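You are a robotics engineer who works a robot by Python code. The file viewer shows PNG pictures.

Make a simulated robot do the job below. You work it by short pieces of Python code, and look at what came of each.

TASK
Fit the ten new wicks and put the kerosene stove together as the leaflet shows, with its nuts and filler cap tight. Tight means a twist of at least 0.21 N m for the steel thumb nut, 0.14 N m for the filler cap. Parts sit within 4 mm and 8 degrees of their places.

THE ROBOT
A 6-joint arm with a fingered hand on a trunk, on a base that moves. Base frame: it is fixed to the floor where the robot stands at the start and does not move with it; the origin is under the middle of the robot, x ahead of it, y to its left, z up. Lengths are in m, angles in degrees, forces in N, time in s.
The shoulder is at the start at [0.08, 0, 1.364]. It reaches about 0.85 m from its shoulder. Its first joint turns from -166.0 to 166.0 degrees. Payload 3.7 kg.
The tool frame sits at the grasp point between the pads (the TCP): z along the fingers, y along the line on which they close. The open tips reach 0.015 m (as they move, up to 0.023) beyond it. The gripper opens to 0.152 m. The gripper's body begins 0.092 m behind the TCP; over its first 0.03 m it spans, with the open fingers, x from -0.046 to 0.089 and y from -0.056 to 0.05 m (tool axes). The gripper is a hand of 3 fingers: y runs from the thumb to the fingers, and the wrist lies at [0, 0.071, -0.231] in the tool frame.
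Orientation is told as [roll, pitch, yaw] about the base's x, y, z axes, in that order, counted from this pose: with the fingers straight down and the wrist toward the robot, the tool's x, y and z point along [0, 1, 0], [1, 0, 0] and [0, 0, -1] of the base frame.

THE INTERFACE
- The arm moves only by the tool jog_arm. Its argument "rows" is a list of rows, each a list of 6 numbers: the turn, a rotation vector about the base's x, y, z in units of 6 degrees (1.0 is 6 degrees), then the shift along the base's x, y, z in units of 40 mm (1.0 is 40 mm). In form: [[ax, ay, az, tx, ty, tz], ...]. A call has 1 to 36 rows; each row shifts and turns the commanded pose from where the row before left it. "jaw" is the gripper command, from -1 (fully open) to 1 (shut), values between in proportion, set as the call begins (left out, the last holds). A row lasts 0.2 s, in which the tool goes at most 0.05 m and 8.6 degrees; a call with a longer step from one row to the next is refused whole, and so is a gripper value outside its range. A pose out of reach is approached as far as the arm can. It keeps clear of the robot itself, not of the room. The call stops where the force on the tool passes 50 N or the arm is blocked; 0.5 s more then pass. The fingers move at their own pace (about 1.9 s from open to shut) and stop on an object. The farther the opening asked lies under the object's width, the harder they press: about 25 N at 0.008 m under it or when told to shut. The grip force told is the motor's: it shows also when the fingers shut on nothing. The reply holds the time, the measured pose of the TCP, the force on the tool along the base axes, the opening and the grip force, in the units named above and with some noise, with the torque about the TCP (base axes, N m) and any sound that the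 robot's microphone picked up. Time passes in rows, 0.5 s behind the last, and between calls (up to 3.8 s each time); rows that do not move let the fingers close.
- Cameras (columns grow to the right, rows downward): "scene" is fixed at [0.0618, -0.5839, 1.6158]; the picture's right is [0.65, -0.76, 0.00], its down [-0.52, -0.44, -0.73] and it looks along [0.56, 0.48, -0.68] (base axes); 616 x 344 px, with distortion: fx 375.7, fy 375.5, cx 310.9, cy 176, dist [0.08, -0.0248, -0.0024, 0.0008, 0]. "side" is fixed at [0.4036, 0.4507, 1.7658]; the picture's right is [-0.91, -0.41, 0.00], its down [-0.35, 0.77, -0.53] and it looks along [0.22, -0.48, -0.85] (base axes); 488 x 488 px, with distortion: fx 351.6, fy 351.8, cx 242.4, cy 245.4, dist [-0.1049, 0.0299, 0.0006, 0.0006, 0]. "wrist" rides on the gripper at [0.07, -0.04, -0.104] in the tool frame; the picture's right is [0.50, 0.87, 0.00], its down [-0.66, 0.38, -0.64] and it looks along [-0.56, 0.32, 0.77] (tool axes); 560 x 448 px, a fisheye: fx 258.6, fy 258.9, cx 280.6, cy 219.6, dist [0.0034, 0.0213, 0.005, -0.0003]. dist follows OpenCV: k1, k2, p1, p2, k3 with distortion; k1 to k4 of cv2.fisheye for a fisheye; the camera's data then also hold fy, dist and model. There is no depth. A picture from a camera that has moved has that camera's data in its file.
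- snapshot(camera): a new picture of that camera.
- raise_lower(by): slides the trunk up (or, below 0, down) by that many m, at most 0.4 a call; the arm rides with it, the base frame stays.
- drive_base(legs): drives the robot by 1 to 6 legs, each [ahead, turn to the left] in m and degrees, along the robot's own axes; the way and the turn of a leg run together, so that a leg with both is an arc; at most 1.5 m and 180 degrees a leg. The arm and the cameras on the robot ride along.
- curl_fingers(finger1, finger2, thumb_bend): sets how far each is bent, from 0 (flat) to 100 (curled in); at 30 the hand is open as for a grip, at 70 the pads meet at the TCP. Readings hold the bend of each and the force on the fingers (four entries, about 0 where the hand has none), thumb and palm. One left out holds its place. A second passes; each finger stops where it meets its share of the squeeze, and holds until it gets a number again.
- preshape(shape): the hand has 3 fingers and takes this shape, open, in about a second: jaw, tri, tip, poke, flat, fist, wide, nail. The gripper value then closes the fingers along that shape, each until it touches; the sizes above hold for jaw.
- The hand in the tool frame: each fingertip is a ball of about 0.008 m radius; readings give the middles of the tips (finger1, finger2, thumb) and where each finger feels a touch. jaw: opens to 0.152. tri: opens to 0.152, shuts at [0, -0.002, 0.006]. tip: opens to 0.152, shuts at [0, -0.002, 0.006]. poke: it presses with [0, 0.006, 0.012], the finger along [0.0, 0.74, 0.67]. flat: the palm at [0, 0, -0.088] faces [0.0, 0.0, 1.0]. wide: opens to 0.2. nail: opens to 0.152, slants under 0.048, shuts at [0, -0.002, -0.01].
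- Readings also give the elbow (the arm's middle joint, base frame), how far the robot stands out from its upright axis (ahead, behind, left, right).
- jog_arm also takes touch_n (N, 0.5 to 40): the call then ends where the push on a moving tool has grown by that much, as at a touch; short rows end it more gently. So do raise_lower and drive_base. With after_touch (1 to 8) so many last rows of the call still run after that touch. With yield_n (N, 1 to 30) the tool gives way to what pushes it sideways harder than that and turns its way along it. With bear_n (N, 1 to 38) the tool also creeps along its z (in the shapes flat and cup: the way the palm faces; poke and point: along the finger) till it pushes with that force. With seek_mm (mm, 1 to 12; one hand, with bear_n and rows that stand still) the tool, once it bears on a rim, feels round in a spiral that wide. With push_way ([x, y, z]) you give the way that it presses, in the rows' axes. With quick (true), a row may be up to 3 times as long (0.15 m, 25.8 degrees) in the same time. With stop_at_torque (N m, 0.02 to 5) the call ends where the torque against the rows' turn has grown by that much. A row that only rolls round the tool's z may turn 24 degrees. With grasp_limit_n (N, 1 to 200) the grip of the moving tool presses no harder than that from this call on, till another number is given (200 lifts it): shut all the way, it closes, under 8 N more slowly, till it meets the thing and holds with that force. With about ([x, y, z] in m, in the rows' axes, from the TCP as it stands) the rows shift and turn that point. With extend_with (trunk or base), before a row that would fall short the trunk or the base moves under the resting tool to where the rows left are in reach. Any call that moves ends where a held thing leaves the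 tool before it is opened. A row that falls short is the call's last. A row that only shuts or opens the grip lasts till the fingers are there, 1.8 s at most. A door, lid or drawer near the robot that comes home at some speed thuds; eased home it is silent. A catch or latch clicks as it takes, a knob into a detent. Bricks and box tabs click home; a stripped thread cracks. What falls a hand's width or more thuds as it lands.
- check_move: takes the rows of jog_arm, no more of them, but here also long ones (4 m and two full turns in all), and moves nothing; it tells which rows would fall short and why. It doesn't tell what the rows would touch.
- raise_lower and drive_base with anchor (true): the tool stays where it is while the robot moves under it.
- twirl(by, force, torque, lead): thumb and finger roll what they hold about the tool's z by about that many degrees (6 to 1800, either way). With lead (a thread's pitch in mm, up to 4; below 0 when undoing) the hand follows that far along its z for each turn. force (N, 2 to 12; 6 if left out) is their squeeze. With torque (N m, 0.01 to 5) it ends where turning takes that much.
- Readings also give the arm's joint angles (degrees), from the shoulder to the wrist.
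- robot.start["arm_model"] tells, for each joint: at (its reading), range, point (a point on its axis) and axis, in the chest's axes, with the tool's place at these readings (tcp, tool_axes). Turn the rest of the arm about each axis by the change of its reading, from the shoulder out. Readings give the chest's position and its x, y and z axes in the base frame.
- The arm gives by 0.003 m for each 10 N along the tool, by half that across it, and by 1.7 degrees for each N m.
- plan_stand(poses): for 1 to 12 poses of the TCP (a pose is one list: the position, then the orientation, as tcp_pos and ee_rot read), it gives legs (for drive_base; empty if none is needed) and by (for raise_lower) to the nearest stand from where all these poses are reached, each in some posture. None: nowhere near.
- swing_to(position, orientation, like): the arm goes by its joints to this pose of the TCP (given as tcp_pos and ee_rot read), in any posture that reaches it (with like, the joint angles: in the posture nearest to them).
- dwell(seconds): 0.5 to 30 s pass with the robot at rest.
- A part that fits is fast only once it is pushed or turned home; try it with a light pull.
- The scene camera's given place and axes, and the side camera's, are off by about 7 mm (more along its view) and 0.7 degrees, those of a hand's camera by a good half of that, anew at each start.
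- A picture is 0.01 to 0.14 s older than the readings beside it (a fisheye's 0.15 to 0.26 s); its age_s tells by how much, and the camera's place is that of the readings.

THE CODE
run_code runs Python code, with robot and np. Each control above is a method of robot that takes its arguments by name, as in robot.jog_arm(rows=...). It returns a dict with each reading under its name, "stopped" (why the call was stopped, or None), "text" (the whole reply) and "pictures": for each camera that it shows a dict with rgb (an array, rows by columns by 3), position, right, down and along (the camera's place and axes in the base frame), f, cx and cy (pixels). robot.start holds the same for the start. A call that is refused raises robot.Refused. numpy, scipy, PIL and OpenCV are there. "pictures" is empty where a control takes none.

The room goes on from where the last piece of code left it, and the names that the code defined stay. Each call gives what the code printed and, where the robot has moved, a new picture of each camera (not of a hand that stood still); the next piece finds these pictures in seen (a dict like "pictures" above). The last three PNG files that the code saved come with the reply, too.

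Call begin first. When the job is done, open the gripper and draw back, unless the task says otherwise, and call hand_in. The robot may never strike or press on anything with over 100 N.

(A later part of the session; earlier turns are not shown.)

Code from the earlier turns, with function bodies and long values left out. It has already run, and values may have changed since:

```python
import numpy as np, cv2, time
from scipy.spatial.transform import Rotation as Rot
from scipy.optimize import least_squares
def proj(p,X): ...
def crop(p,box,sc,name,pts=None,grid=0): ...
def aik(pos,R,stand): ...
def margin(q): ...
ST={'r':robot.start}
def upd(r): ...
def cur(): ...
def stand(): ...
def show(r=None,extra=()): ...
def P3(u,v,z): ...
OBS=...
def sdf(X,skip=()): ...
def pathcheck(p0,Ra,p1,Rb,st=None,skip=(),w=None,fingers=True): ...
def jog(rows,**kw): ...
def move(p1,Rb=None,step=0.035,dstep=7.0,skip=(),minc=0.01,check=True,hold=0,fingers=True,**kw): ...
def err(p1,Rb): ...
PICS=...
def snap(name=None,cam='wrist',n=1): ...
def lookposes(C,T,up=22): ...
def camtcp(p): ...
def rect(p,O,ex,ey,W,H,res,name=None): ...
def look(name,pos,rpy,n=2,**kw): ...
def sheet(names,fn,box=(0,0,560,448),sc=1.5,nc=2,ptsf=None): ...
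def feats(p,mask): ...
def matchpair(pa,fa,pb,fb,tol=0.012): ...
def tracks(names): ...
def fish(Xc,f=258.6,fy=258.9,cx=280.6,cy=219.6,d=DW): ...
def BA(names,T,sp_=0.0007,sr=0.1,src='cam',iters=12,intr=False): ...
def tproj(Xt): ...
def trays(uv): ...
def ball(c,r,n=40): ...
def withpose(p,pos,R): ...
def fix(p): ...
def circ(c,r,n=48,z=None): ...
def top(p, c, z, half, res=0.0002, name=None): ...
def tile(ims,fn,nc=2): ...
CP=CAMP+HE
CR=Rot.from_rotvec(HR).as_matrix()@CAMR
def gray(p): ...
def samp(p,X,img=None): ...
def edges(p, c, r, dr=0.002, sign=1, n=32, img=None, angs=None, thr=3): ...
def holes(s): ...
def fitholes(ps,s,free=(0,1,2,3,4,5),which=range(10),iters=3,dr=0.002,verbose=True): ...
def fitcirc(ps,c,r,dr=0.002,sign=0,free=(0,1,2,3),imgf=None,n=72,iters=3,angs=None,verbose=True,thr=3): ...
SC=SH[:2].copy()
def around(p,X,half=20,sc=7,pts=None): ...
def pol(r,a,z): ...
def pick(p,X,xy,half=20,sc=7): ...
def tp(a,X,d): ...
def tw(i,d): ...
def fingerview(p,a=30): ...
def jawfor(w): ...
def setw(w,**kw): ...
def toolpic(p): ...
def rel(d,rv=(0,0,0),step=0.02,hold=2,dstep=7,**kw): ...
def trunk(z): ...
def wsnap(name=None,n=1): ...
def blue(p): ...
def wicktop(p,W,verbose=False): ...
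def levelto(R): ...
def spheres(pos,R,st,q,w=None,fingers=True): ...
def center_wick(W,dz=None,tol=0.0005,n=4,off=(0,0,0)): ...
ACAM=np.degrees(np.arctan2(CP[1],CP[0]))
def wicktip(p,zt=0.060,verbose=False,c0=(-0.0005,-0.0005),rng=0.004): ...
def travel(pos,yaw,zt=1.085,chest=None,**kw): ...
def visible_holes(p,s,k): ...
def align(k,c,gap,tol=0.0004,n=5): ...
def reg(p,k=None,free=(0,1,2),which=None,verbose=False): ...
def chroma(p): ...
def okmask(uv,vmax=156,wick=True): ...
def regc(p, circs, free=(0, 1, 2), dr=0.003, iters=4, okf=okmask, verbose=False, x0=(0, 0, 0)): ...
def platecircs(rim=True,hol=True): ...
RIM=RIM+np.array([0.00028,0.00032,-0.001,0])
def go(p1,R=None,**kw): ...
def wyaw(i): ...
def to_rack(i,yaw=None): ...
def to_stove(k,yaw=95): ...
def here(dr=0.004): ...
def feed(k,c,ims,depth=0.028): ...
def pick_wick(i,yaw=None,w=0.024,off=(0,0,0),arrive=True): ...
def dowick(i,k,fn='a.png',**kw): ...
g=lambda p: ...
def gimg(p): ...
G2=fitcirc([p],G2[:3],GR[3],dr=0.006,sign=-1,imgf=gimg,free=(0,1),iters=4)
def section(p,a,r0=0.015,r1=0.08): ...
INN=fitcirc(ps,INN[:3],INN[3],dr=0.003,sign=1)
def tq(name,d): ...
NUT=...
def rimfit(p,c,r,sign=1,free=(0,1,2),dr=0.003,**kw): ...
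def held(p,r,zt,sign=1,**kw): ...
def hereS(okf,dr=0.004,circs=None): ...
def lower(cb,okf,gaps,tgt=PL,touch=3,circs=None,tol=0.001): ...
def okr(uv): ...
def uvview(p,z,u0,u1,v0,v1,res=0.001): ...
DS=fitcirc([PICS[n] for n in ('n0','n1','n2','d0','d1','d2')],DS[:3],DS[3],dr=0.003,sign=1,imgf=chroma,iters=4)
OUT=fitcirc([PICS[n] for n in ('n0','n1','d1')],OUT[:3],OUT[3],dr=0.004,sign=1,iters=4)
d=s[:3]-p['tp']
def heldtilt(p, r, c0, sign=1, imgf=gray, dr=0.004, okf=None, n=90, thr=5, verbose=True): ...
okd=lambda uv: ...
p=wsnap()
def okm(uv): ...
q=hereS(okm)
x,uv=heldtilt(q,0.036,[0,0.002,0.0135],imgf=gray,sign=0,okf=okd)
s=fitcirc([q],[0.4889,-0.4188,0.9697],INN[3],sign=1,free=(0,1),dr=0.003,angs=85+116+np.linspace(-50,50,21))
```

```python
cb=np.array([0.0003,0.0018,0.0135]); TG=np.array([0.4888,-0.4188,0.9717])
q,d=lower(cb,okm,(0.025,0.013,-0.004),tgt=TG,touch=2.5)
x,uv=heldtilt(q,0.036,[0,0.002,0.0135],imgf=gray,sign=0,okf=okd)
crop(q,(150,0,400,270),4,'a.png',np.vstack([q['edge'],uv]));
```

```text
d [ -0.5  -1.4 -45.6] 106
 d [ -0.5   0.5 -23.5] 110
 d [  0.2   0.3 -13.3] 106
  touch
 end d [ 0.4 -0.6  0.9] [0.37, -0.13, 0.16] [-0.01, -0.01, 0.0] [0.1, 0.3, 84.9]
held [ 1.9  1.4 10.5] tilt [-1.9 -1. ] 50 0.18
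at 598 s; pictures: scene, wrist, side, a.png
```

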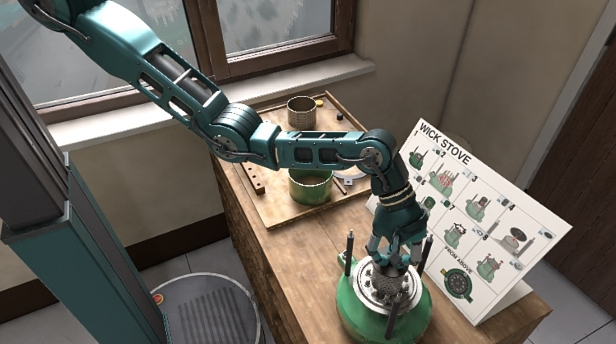

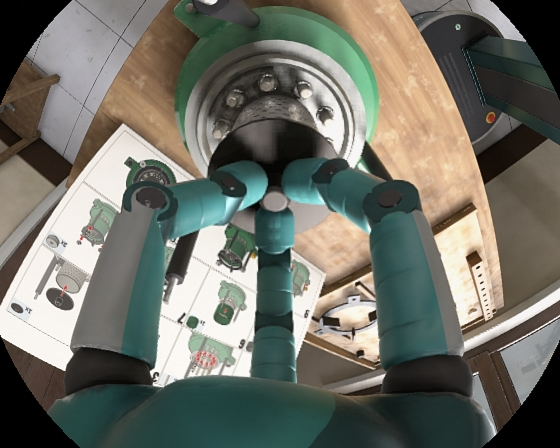

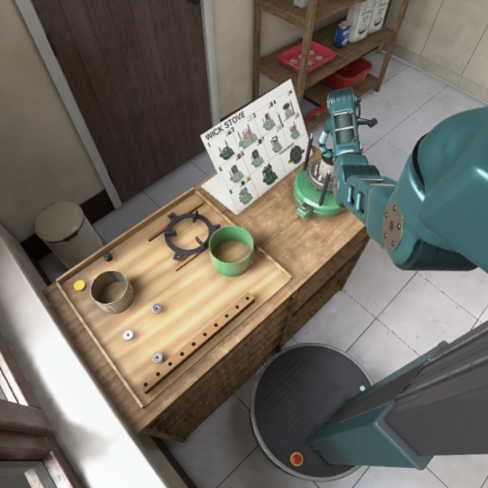

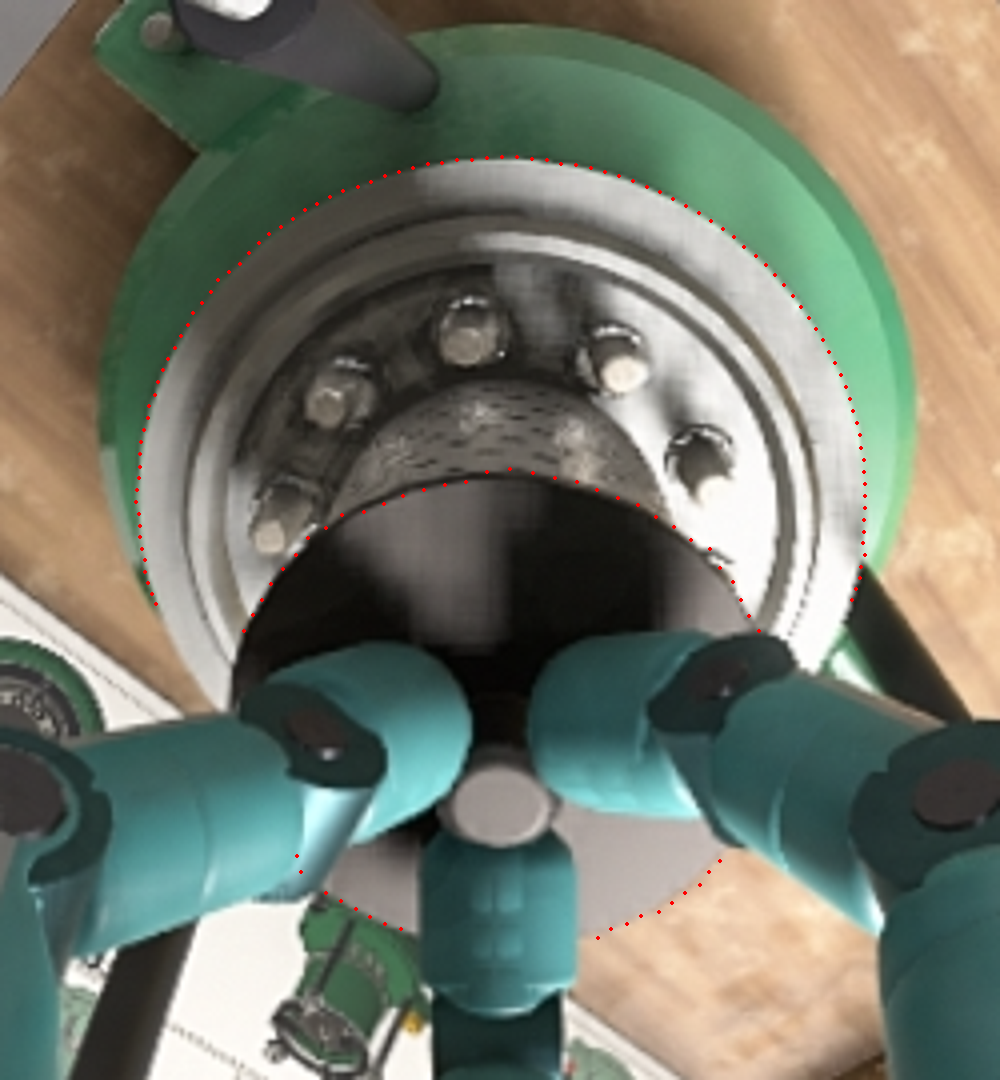

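```python
setw(0.035); rel([0,0,0.05],step=0.01,hold=3); q=hereS(okm); PICS['disc_on']=q
s=fitcirc([q],[SC[0],SC[1],0.9717],0.036,sign=0,free=(0,1,2),dr=0.003,angs=201+np.linspace(-75,75,31)); print((s[:2]-SC)*1000)
crop(q,(150,0,400,230),4,'a.png',np.vstack([q['edge'],proj(q,circ(s[:3],s[3],30))]))
OBS['stove2']=(SC[0],SC[1],0.037,0.986)
go([SC[0],SC[1],1.08],step=0.02); go([0.72,-0.10,1.11],[0,0,110]); go([0.88,0.17,1.11],[0,0,148]); setw(0.135); trunk(1.25); show()
go([OUT[0],OUT[1],0.90],[0,0,150],step=0.015); p=wsnap(n=2); PICS['o0']=p
OUT=fitcirc([PICS[n] for n in ('n1','d1','o0')],OUT[:3],OUT[3],dr=0.003,sign=1,iters=4)
s=rimfit(p,OUT[:3],OUT[3]); d=s[:3]-p['tp']; print(d*1000)
```

```text
circ [ 0.4871 -0.4187  0.9757  0.036 ] n 31 med 0.263
[-2.9123  0.4093]
t 613.0 tcp [0.8783, 0.1689, 0.9396] [-0.1, -0.1, 147.8] F [-0.9, -0.5, 0.1] T [-0.01, -0.01, -0.02] w 0.1362 g 0.1 q [-32.1, 51.3, 0.0, 70.0, -24.2, -88.7, -146.8] stop: None
circ [0.9354 0.2244 0.8635 0.0525] n 202 med 0.328
circ [0.9353 0.2243 0.864  0.0525] n 72 med 0.142
[ -1.355    1.3737 -36.9828]
at 615 s; pictures: scene, wrist, side, a.png
```

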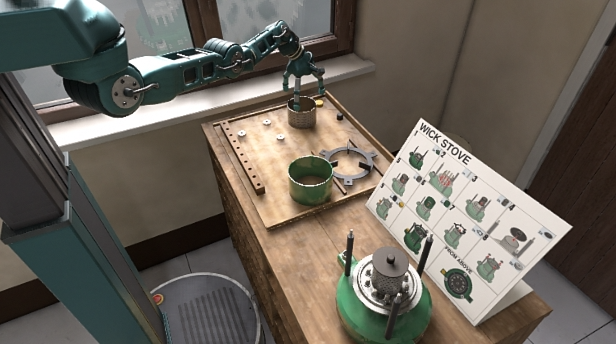

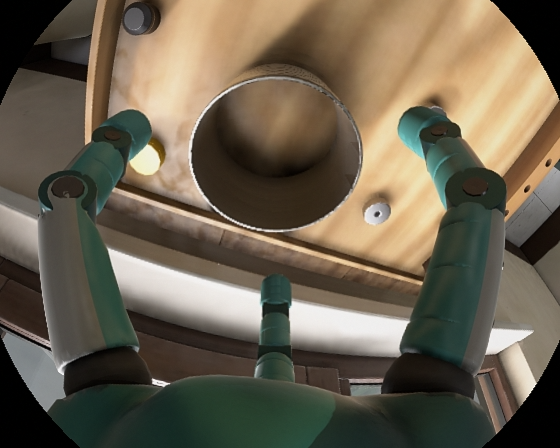

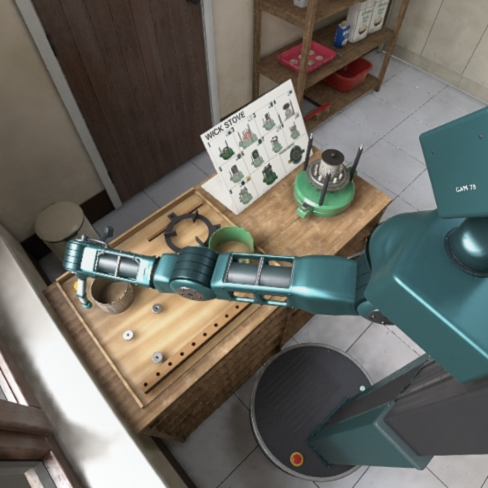

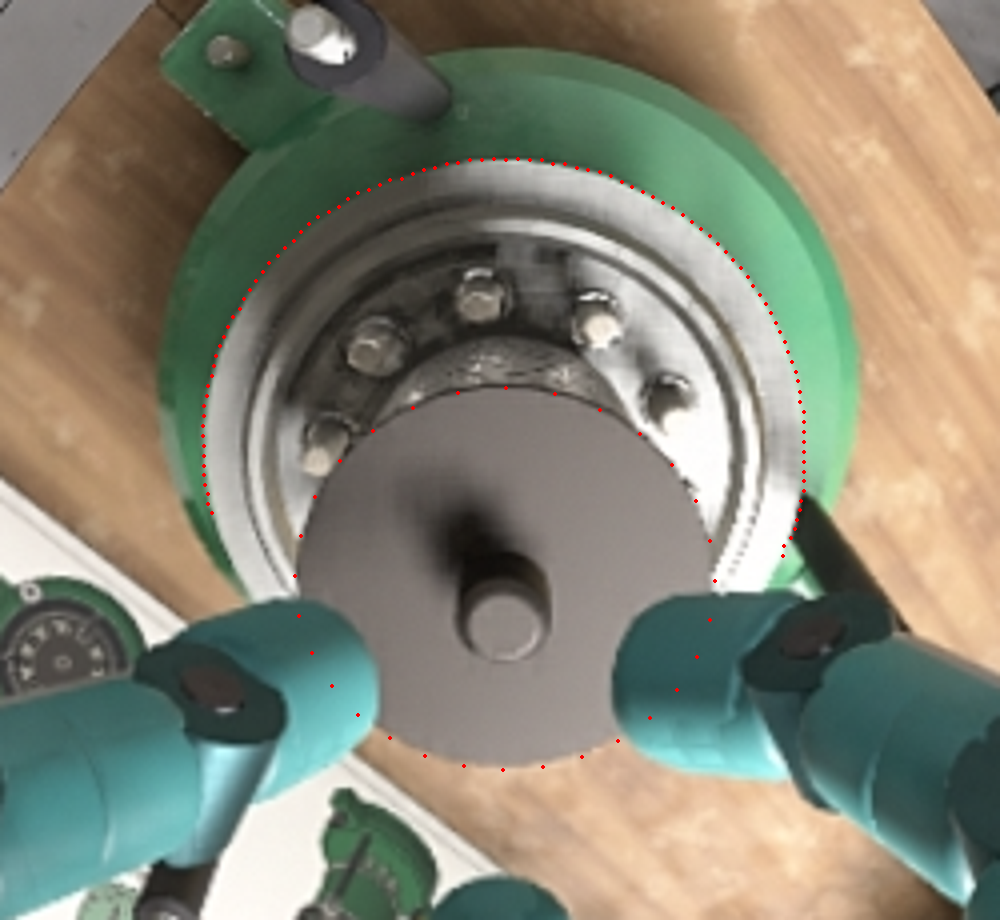

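```python
q=PICS['disc_on']; s_=fitcirc([q],[SC[0],SC[1],0.9717],0.036,sign=0,free=(0,1,2),dr=0.003,angs=np.r_[201+np.linspace(-80,-55,8),201+np.linspace(55,80,8),21+np.linspace(-28,28,14)]); print((s_[:2]-SC)*1000)
r=rel([d[0],d[1],d[2]+0.012],step=0.008,hold=3); p=wsnap(); s=rimfit(p,OUT[:3],OUT[3]); d=s[:3]-p['tp']; print(d*1000)
r=rel([d[0],d[1],d[2]-0.008],step=0.005,touch_n=4,hold=3); show(); p=wsnap(); s=rimfit(p,OUT[:3],OUT[3]); d=s[:3]-p['tp']; print(d*1000)
if np.hypot(*d[:2])>0.0015: rel([d[0],d[1],0],hold=3)
jog([[0]*6],jaw=1,grasp_limit_n=10); r=upd(robot.dwell(seconds=0.8)); show(extra=('finger forces','mean force','fingertips'))
r=rel([0,0,0.03],step=0.006,hold=3); show(extra=('finger forces','mean force'))
p=wsnap(); x,uv=heldtilt(p,OUT[3],[0,0.001,-0.009],dr=0.004)
Rm=Rot.from_rotvec([x[3],x[4],0]).as_matrix(); cb=x[:3]+Rm@[0,0,0.075]; print(cb*1000)
crop(p,(130,40,420,300),4,'a.png',np.vstack([uv,tproj(circ(cb,OUT[3],40))]));
```

```text
circ [ 0.487  -0.4188  0.9747  0.036 ] n 30 med 0.196
[-2.9358  0.2369]
circ [0.9341 0.2238 0.8613 0.0525] n 72 med 0.154
[  1.0057   0.3269 -21.2214]
t 616.7 tcp [0.9309, 0.2234, 0.873] [0.0, 0.1, 150.6] F [0.4, 0.0, 0.2] T [0.03, 0.0, -0.03] w 0.1362 g 0.1 q [-36.5, 69.8, 0.0, 13.6, -31.3, -55.5, -126.9] stop: None
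circ [0.9347 0.2233 0.8622 0.0525] n 72 med 0.191
[  2.9264   0.3191 -10.253 ]
t 620.7 tcp [0.9323, 0.2224, 0.8764] [-0.4, 0.3, 150.4] F [-0.7, 0.0, 5.1] T [0.04, 0.09, -0.02] w 0.0877 g 10.0 q [-36.3, 71.2, 0.0, 11.1, -31.5, -54.1, -126.1] stop: None ('finger forces', [8.7, 7.7, 0.0, 0.0, 4.7, 0.0]) ('mean force', [-0.39, 0.19, 4.92]) ('fingertips', [[0.0438, 0.0252, 0.0062], [-0.0443, 0.0263, 0.0059], [0.0006, -0.0532, 0.0064]])
t 621.0 tcp [0.9323, 0.2223, 0.8763] [-0.4, 0.2, 150.4] F [0.6, -0.1, 4.6] T [0.0, 0.15, -0.01] w 0.0871 g 10.0 q [-36.3, 71.2, 0.0, 11.1, -31.4, -54.2, -126.1] stop: None ('finger forces', [9.8, 8.4, 0.0, 0.0, 5.7, 0.1]) ('mean force', None)
held [ 2.2 -2.  -8.6] tilt [-0.1 -1.5] 34 0.23
[ 0.3199 -1.8687 66.3715]
at 621 s; pictures: scene, wrist, side, a.png
```

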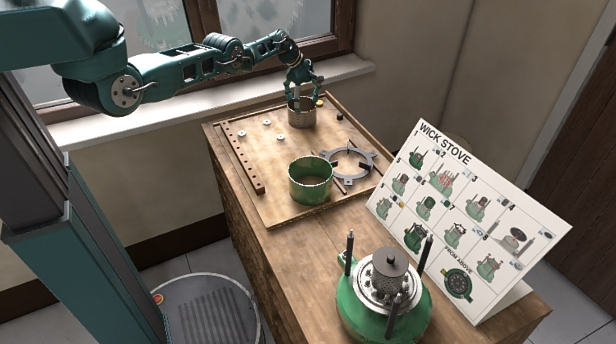

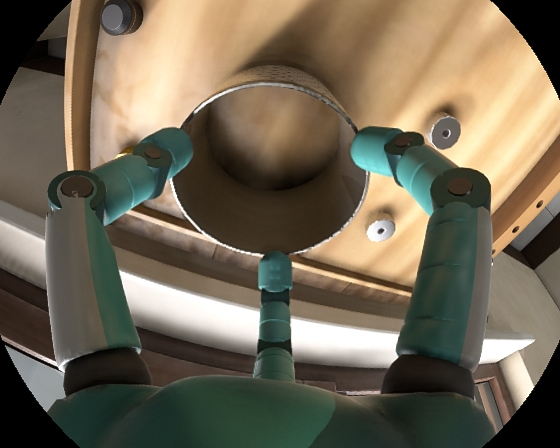

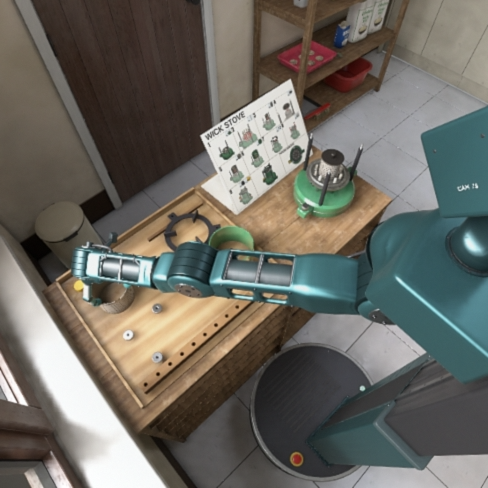

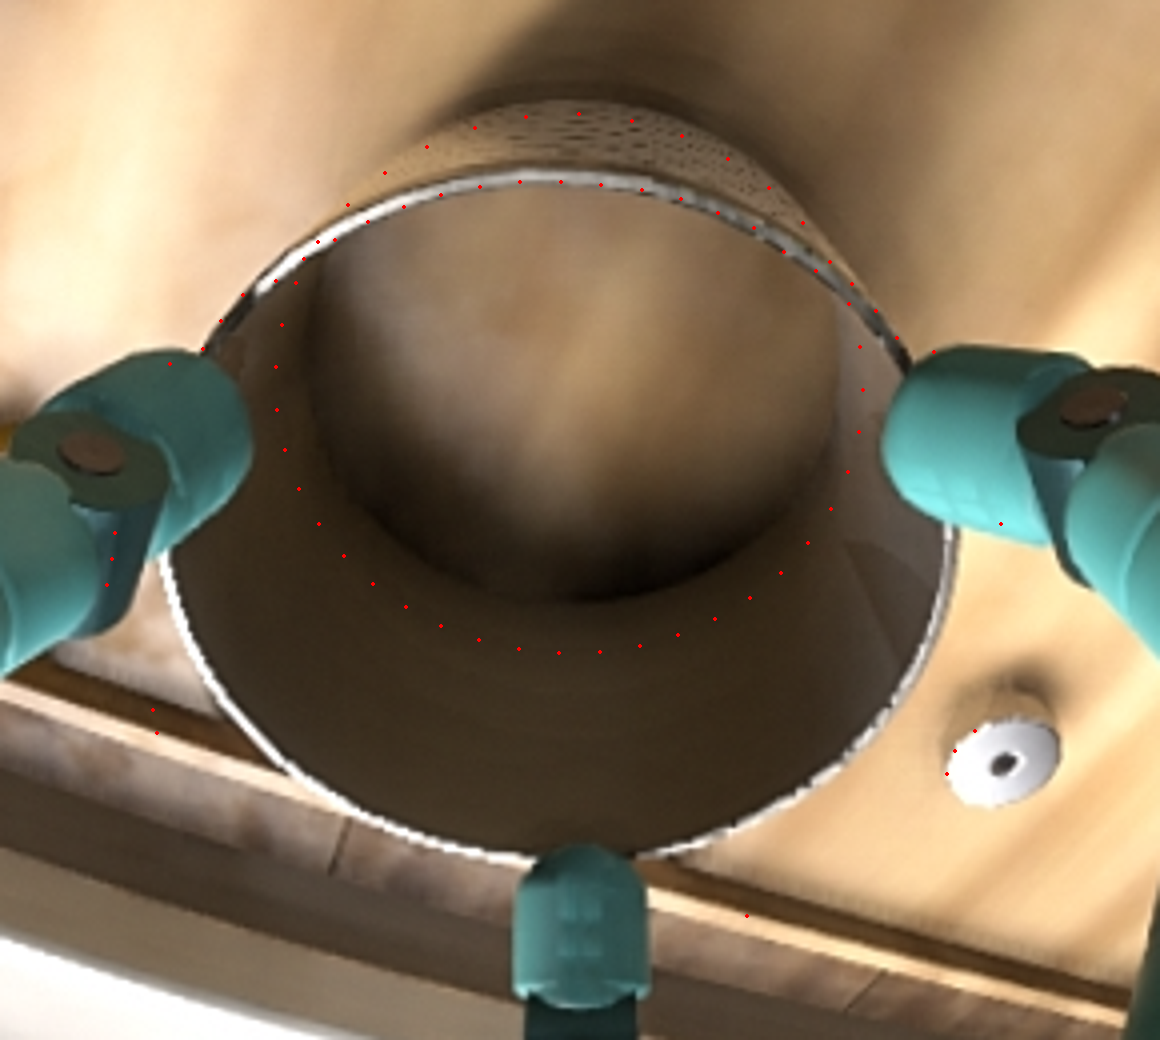

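```python
print(ST['r']['text'][:400])
r=upd(robot.raise_lower(by=0.04)); show(); setw(0.135); show()
r=rel([-0.012,0,0.05],step=0.01,hold=3); show(); print(r['text'][:200])
def rel(d,rv=(0,0,0),step=0.02,hold=2,dstep=7,**kw):
    d=np.array(d,float); rv=np.array(rv,float)
    p0,Ra=cur(); q=aik(p0+d,Rot.from_rotvec(rv,degrees=True).as_matrix()@Ra,stand())
    if q is None or margin(q)<1.5 or q[3]<22: raise RuntimeError('rel: near a limit %s'%q)
    n=int(max(1,np.ceil(np.linalg.norm(d)/step-1e-6),np.ceil(np.linalg.norm(rv)/dstep)))
    rows=[np.r_[rv/6/n,d/0.04/n]]*n+[np.zeros(6)]*hold
    for i in range(0,len(rows),36):
        r=jog(rows[i:i+36],**kw)
        if r['stopped']: break
    return r
```

```text
time: 621.0
tcp_pos: [0.9323, 0.2223, 0.8763]
ee_rot: [-0.4, 0.2, 150.4]
contact_force: [0.6, -0.1, 4.6]
torque: [0.0, 0.15, -0.01]
gripper_width: 0.0871
grasp_force: 10.0
shape: tip
bend: [48.0, 47.0, 47.0]
finger forces: [9.8, 8.4, 0.0, 0.0, 5.7, 0.1]
fingertips: [[0.0438, 0.0252, 0.0062], [-0.0443, 0.0263, 0.0059], [0.0006, -0.0532, 0.0064]]
touch: [[0.046, 0.0249, 0.0141], [-0.0447, 0.0293, 0.
t 622.1 tcp [0.9321, 0.2225, 0.9121] [-0.3, 0.2, 150.4] F [0.6, 0.3, -0.5] T [-0.01, 0.03, -0.02] w 0.0871 g 9.9 q [-36.3, 70.9, 0.0, 10.7, -31.7, -53.5, -125.7] stop: None
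t 623.4 tcp [0.9311, 0.2222, 0.914] [-0.4, 0.3, 150.5] F [1.4, 0.5, 1.1] T [0.02, -0.03, 0.01] w 0.1344 g 0.1 q [-36.3, 70.8, 0.0, 11.0, -31.7, -53.6, -125.8] stop: None
t 625.3 tcp [0.9207, 0.2219, 0.9631] [-0.4, 0.3, 150.5] F [-0.4, 0.7, -1.0] T [-0.01, 0.02, -0.02] w 0.1349 g 0.0 q [-36.6, 61.0, 0.0, 44.5, -26.1, -74.6, -138.2] stop: None
time: 625.3
tcp_pos: [0.9207, 0.2219, 0.9631]
ee_rot: [-0.4, 0.3, 150.5]
contact_force: [-0.4, 0.7, -1.0]
mean force: [-0.12, -0.21, 0.22]
torque: [-0.01, 0.02, -0.02]
gripper_width: 0.1349
grasp_forc
at 625 s; pictures: scene, wrist, side
```

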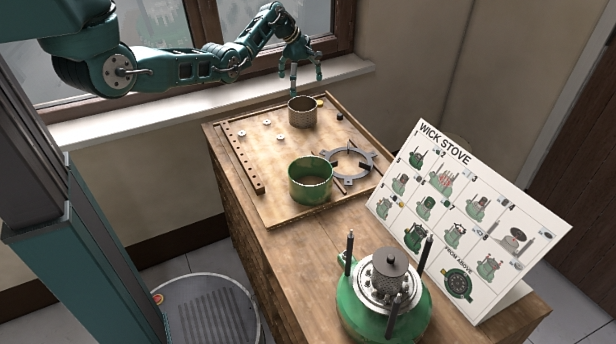

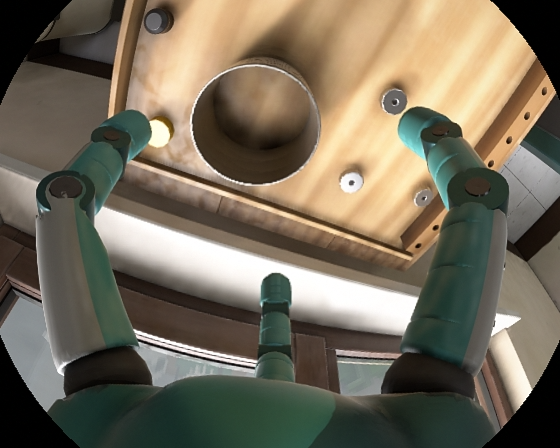

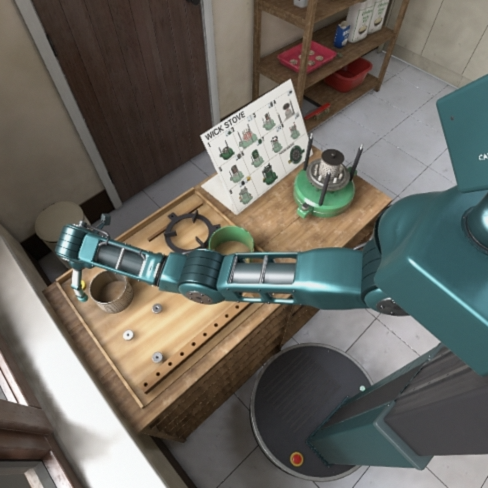

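```python
go([0.92,0.222,1.03],[0,0,155]); trunk(1.18); show()
go([OUT[0],OUT[1],0.895],[0,0,155],step=0.015); p=wsnap(); s=rimfit(p,OUT[:3],OUT[3],dr=0.005,iters=4); d=s[:3]-p['tp']; print(d*1000); show()
r=rel([d[0],d[1],d[2]-0.008],step=0.005,touch_n=4,hold=3); show(); p=wsnap(); s=rimfit(p,s[:3],OUT[3]); d=s[:3]-p['tp']; print(d*1000)
assert d[2]>0.004 and not r['stopped']
if np.hypot(*d[:2])>0.0015: rel([d[0],d[1],0],hold=3)
jog([[0]*6],jaw=1,grasp_limit_n=10); r=upd(robot.dwell(seconds=0.8)); show(extra=('finger forces','mean force','fingertips'))
r=rel([0,0,0.03],step=0.006,hold=3); show(extra=('finger forces','mean force'))
p=wsnap(); x,uv=heldtilt(p,OUT[3],[0,0.001,-0.009],dr=0.004)
Rm=Rot.from_rotvec([x[3],x[4],0]).as_matrix(); cb=x[:3]+Rm@[0,0,0.075]; print(cb*1000)
crop(p,(130,40,420,310),4,'a.png',np.vstack([uv,tproj(circ(cb,OUT[3],40))]));
```

```text
t 628.5 tcp [0.9194, 0.2222, 0.918] [0.1, 0.2, 155.0] F [1.3, -0.4, 0.6] T [0.0, -0.02, 0.0] w 0.1349 g 0.1 q [-36.1, 64.5, 0.0, 51.5, -22.8, -82.5, -147.3] stop: None
circ [0.9387 0.2244 0.8662 0.0525] n 72 med 0.121
[  1.1849  -0.4244 -28.2806]
t 629.7 tcp [0.9369, 0.2241, 0.893] [-0.3, -0.3, 155.0] F [0.2, -0.5, 0.9] T [-0.01, -0.02, -0.02] w 0.1349 g 0.1 q [-35.9, 68.5, 0.0, 37.2, -23.2, -73.3, -143.3] stop: None
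t 632.1 tcp [0.9365, 0.2223, 0.8581] [-0.3, -0.3, 155.0] F [0.6, 0.6, -0.1] T [-0.02, 0.01, -0.01] w 0.1349 g 0.0 q [-35.8, 66.9, 0.0, 32.9, -23.9, -67.9, -141.0] stop: None
circ [0.9401 0.223  0.8644 0.0525] n 70 med 0.161
[2.0171 0.5527 6.633 ]
t 635.9 tcp [0.9369, 0.2242, 0.8589] [-0.2, -0.5, 155.0] F [-0.2, -0.2, 0.2] T [-0.01, -0.01, 0.01] w 0.1012 g 10.3 q [-35.8, 67.6, 0.0, 31.5, -24.0, -67.2, -140.6] stop: None ('finger forces', [8.2, 8.6, 0.1, 0.0, 8.0, 0.0]) ('mean force', [-0.14, 0.31, -0.19]) ('fingertips', [[0.0493, 0.0278, 0.006], [-0.0511, 0.0303, 0.0064], [0.0005, -0.0635, 0.0062]])
t 638.0 tcp [0.9388, 0.2242, 0.8877] [-0.1, -0.5, 155.0] F [0.0, 0.0, -1.9] T [-0.02, -0.02, -0.01] w 0.1013 g 9.8 q [-35.8, 69.2, 0.0, 34.3, -23.4, -71.2, -142.5] stop: None ('finger forces', [8.3, 8.2, 0.0, 0.1, 8.0, 0.0]) ('mean force', [-0.17, -0.04, -0.58])
held [ 0.5 -1.5 -7.8] tilt [1.8 0.4] 88 0.21
[ 1.0127 -3.8633 67.1165]
at 638 s; pictures: scene, wrist, side, a.png
```

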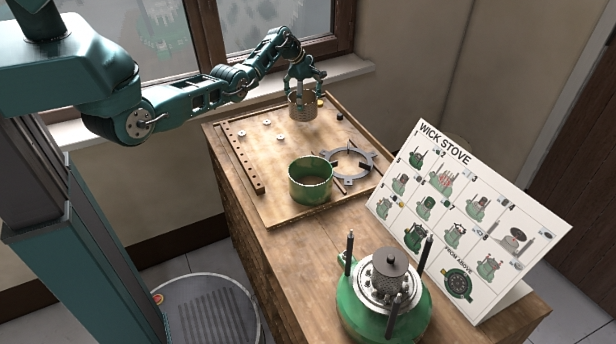

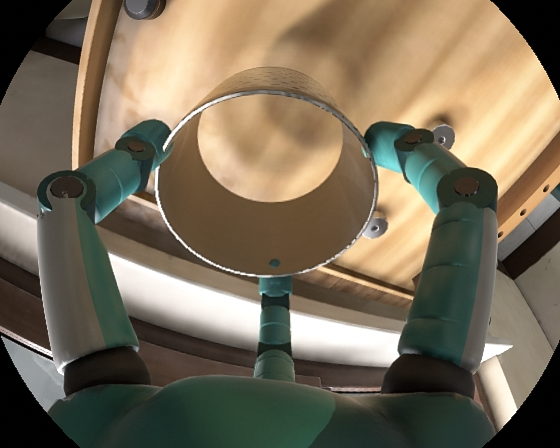

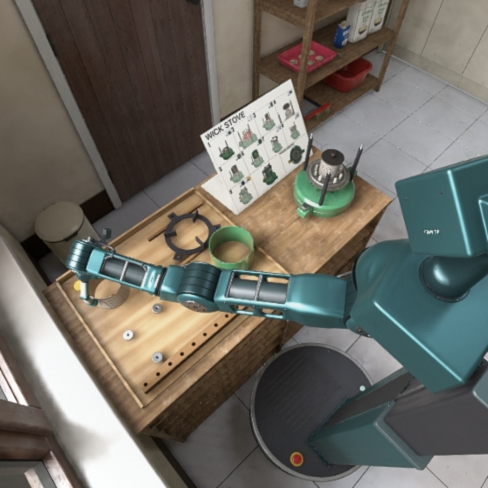

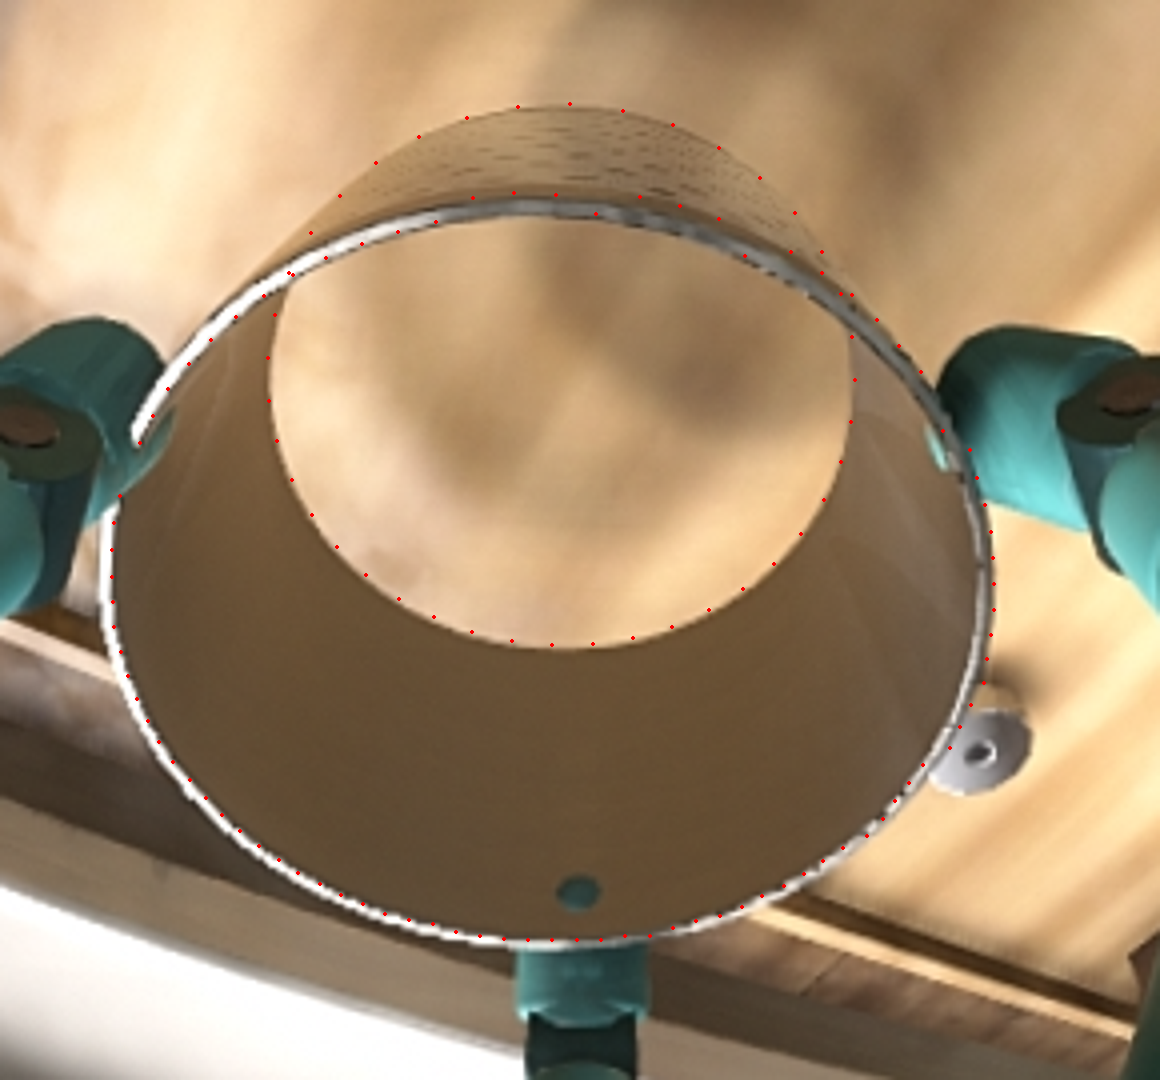

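```python
def botfit(p,c,r,sign=-1,span=95,imgf=None,free=(0,1,2),dr=0.003): return fitcirc([toolpic(p)],c,r,dr=dr,sign=sign,free=free,angs=ACAM+180+np.linspace(-span,span,49),imgf=imgf,iters=4)
sb=botfit(p,cb,0.052); sb2=botfit(p,[cb[0],cb[1],0.068],0.052,free=(0,1,3))
del OBS['outer']
rel([-0.01,0,0.05],step=0.015); trunk(1.40); show()
go([0.72,-0.08,1.115],[0,0,112],step=0.03,dstep=5); go([SC[0],SC[1],1.105],[0,0,87],step=0.03,dstep=5)
go([SC[0],SC[1],1.07],[0,0,87],step=0.015); show()
p=wsnap(); x,uv=heldtilt(p,OUT[3],[0,-0.001,-0.008],dr=0.003); sb=botfit(p,sb[:3],0.052,sign=0,dr=0.002)
crop(p,(130,0,420,310),4,'a.png',np.vstack([uv,tproj(circ(sb[:3],0.052,40)),proj(p,circ(RIM[:3],RIM[3],40))]));
```

```text
circ [ 0.     -0.0034  0.0664  0.052 ] n 49 med 0.095
circ [-0.0006 -0.0032  0.068   0.0525] n 49 med 0.095
t 643.1 tcp [0.9296, 0.2229, 1.1586] [-0.1, -0.5, 155.0] F [0.4, -0.2, -1.0] T [-0.03, 0.01, 0.02] w 0.1013 g 9.9 q [-36.0, 69.5, 0.0, 45.5, -22.4, -82.0, -147.0] stop: None
t 652.4 tcp [0.4927, -0.4184, 1.0716] [-0.2, 0.2, 87.1] F [0.1, -0.1, -1.2] T [-0.04, -0.02, 0.0] w 0.101 g 10.4 q [42.8, 48.7, 0.0, 71.9, -16.3, -83.4, -157.8] stop: None
held [-1.6 -1.7 -5.7] tilt [ 0.1 -0.1] 86 0.08
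circ [-0.0004 -0.0027  0.0667  0.052 ] n 49 med 0.118
at 652 s; pictures: scene, wrist, side, a.png
```

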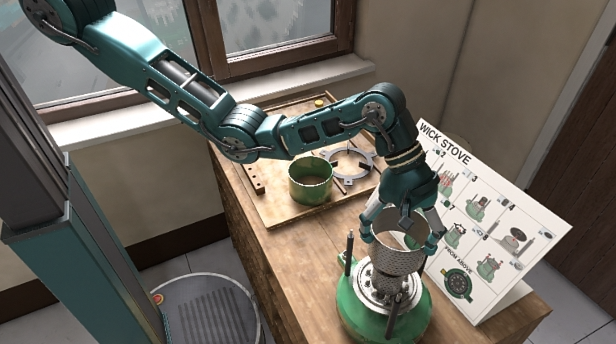

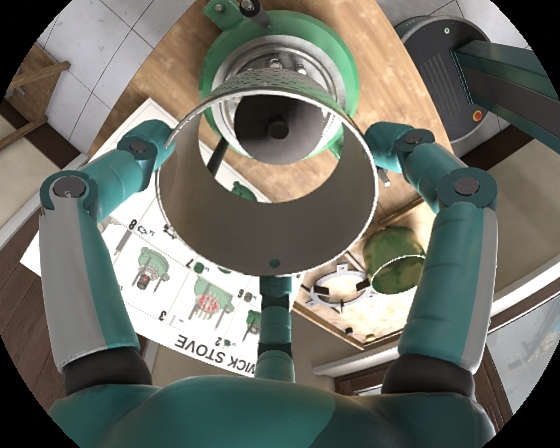

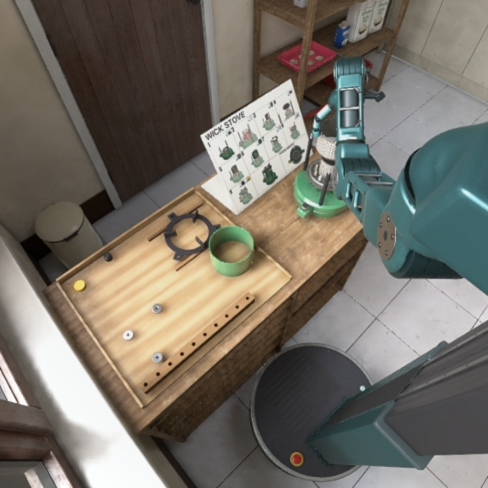

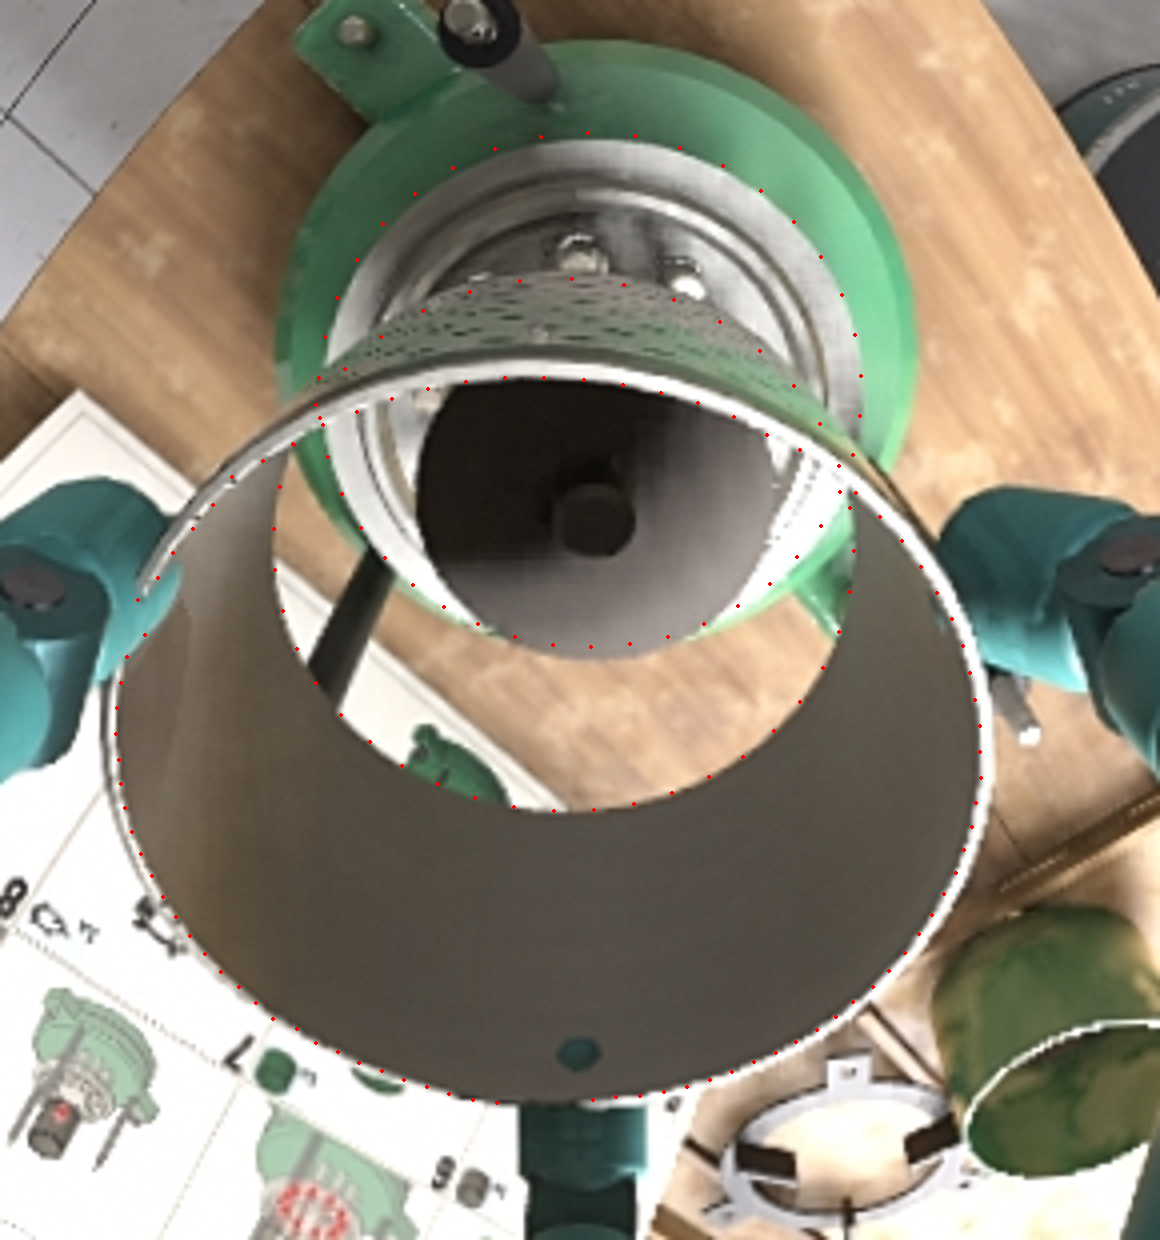

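```python
cb=np.array([-0.0012,-0.0022,0.0688])
def hullmask(pts,vmax,grow=3):
    m=np.zeros((448,560),np.uint8); cv2.fillConvexPoly(m,cv2.convexHull(np.round(tproj(pts)).astype(np.int32)),255); m=cv2.dilate(m,np.ones((2*grow+1,)*2,np.uint8))
    def f(uv):
        i=np.clip(np.round(uv).astype(int),0,[559,447]); return okmask(uv,vmax,False)&(m[i[:,1],i[:,0]]==0)
    return f
okm=hullmask(np.vstack([circ(cb,0.054),circ(x[:3],0.054)]),118)
PL=np.r_[SC,0.894]
q,d=lower(cb,okm,(0.07,0.028,0.010,-0.004),tgt=PL,touch=3)
crop(q,(130,0,420,310),4,'a.png',q['edge']); x,uv=heldtilt(q,OUT[3],[0,-0.001,-0.006],dr=0.003)
```

```text
d [  -4.2    2.4 -106.8] 83
 d [ -1.7  -3.2 -69.4] 84
 d [ -0.    0.9 -28.3] 78
 d [ 0.5 -0.7 -9.7] 75
  touch
 end d [-0.9  0.4  1.1] [0.52, 0.18, 0.46] [-0.04, 0.03, -0.03] [-0.4, 0.0, 87.0]
held [-1.7 -1.5 -5.8] tilt [0.3 0.3] 88 0.08
at 664 s; pictures: scene, wrist, side, a.png
```

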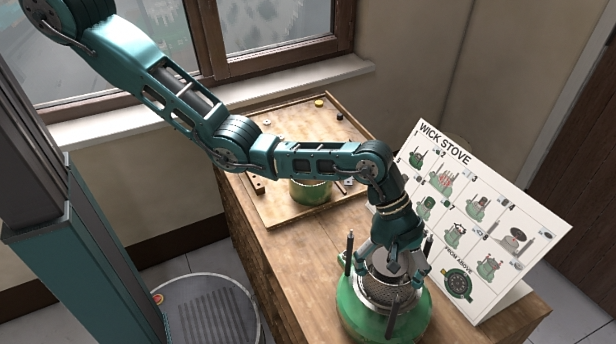

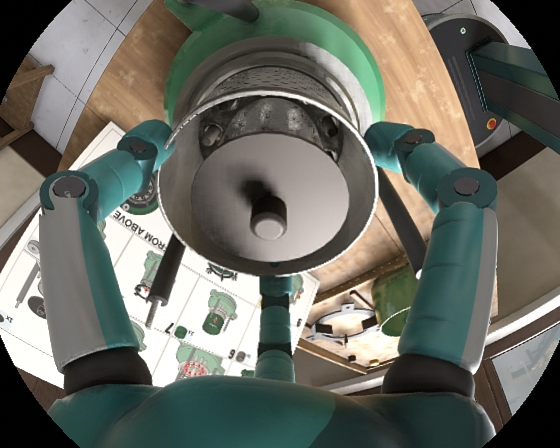

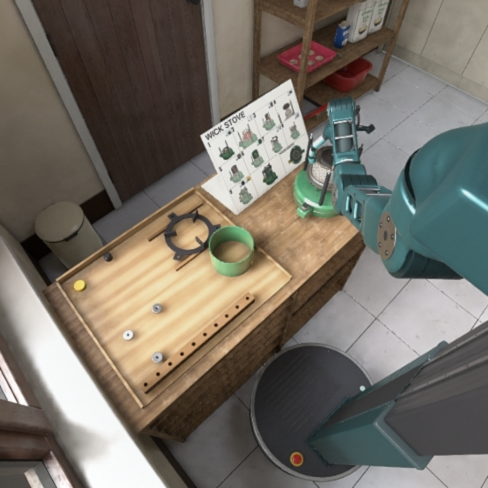

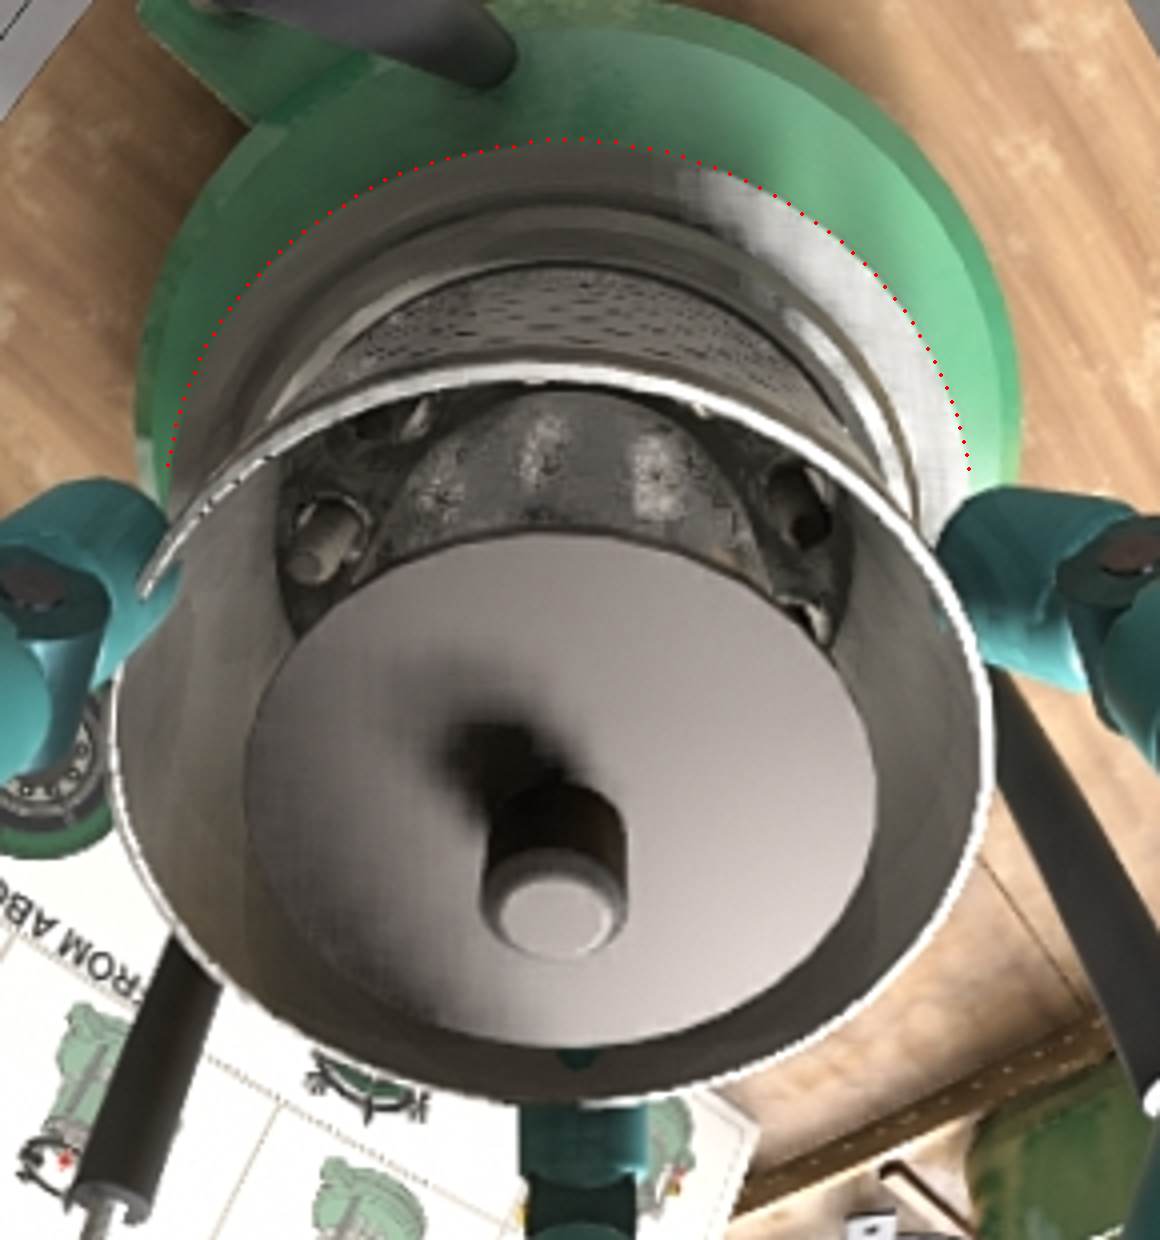

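```python
setw(0.128); rel([0,0,0.07],step=0.01,hold=3)
def okr(uv): return okmask(uv,108,False)
q=hereS(okr); PICS['outer_on']=q; s=fitcirc([q],[SC[0],SC[1],0.968],OUT[3],sign=1,free=(0,1,2),dr=0.003); print((s[:2]-SC)*1000)
s2=fitcirc([q],[0.4888,-0.4188,0.9717],0.036,sign=-1,free=(0,1,2),dr=0.002); print((s2[:2]-SC)*1000)
crop(q,(150,0,400,230),4,'a.png',np.vstack([q['edge'],proj(q,np.vstack([circ(s[:3],s[3],30),circ(s2[:3],s2[3],30)]))]))
OBS['stove3']=(SC[0],SC[1],0.054,0.969)
go([SC[0],SC[1],1.08],step=0.02); setw(0.152); go([0.66,-0.08,1.08],[0,0,110]); go([G2[0],G2[1],0.95],[0,0,115],step=0.02); PICS['g0']=wsnap()
go([G2[0],G2[1],0.91],[0,0,115],step=0.015); p=wsnap(); PICS['g1']=p; show()
G3=fitcirc([PICS['g0'],p],G2[:3],G2[3],dr=0.005,sign=-1,imgf=gimg,iters=4)
s=fitcirc([p],G3[:3],G3[3],dr=0.003,sign=-1,imgf=gimg,free=(0,1,2)); d=s[:3]-p['tp']; print(d*1000)
crop(p,(100,0,450,300),3,'b.png',proj(p,circ(s[:3],s[3],40)));
```

```text
circ [ 0.4908 -0.4191  0.9676  0.0525] n 72 med 0.143
[ 0.7976 -0.0338]
circ [ 0.4875 -0.4182  0.974   0.036 ] n 69 med 0.14
[-2.5007  0.8776]
t 676.1 tcp [0.6772, -0.0427, 0.9088] [-0.1, 0.2, 114.7] F [0.3, 0.2, 1.2] T [0.04, 0.0, 0.05] w 0.1521 g 0.0 q [-6.6, 13.6, 0.0, 98.3, -28.5, -83.0, -136.4] stop: None
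circ [ 0.6739 -0.0412  0.87    0.0688] n 141 med 0.179
circ [ 0.6738 -0.0409  0.87    0.0688] n 70 med 0.124
[ -2.4221   1.342  -37.5061]
at 676 s; pictures: scene, wrist, side, a.png, b.png
```

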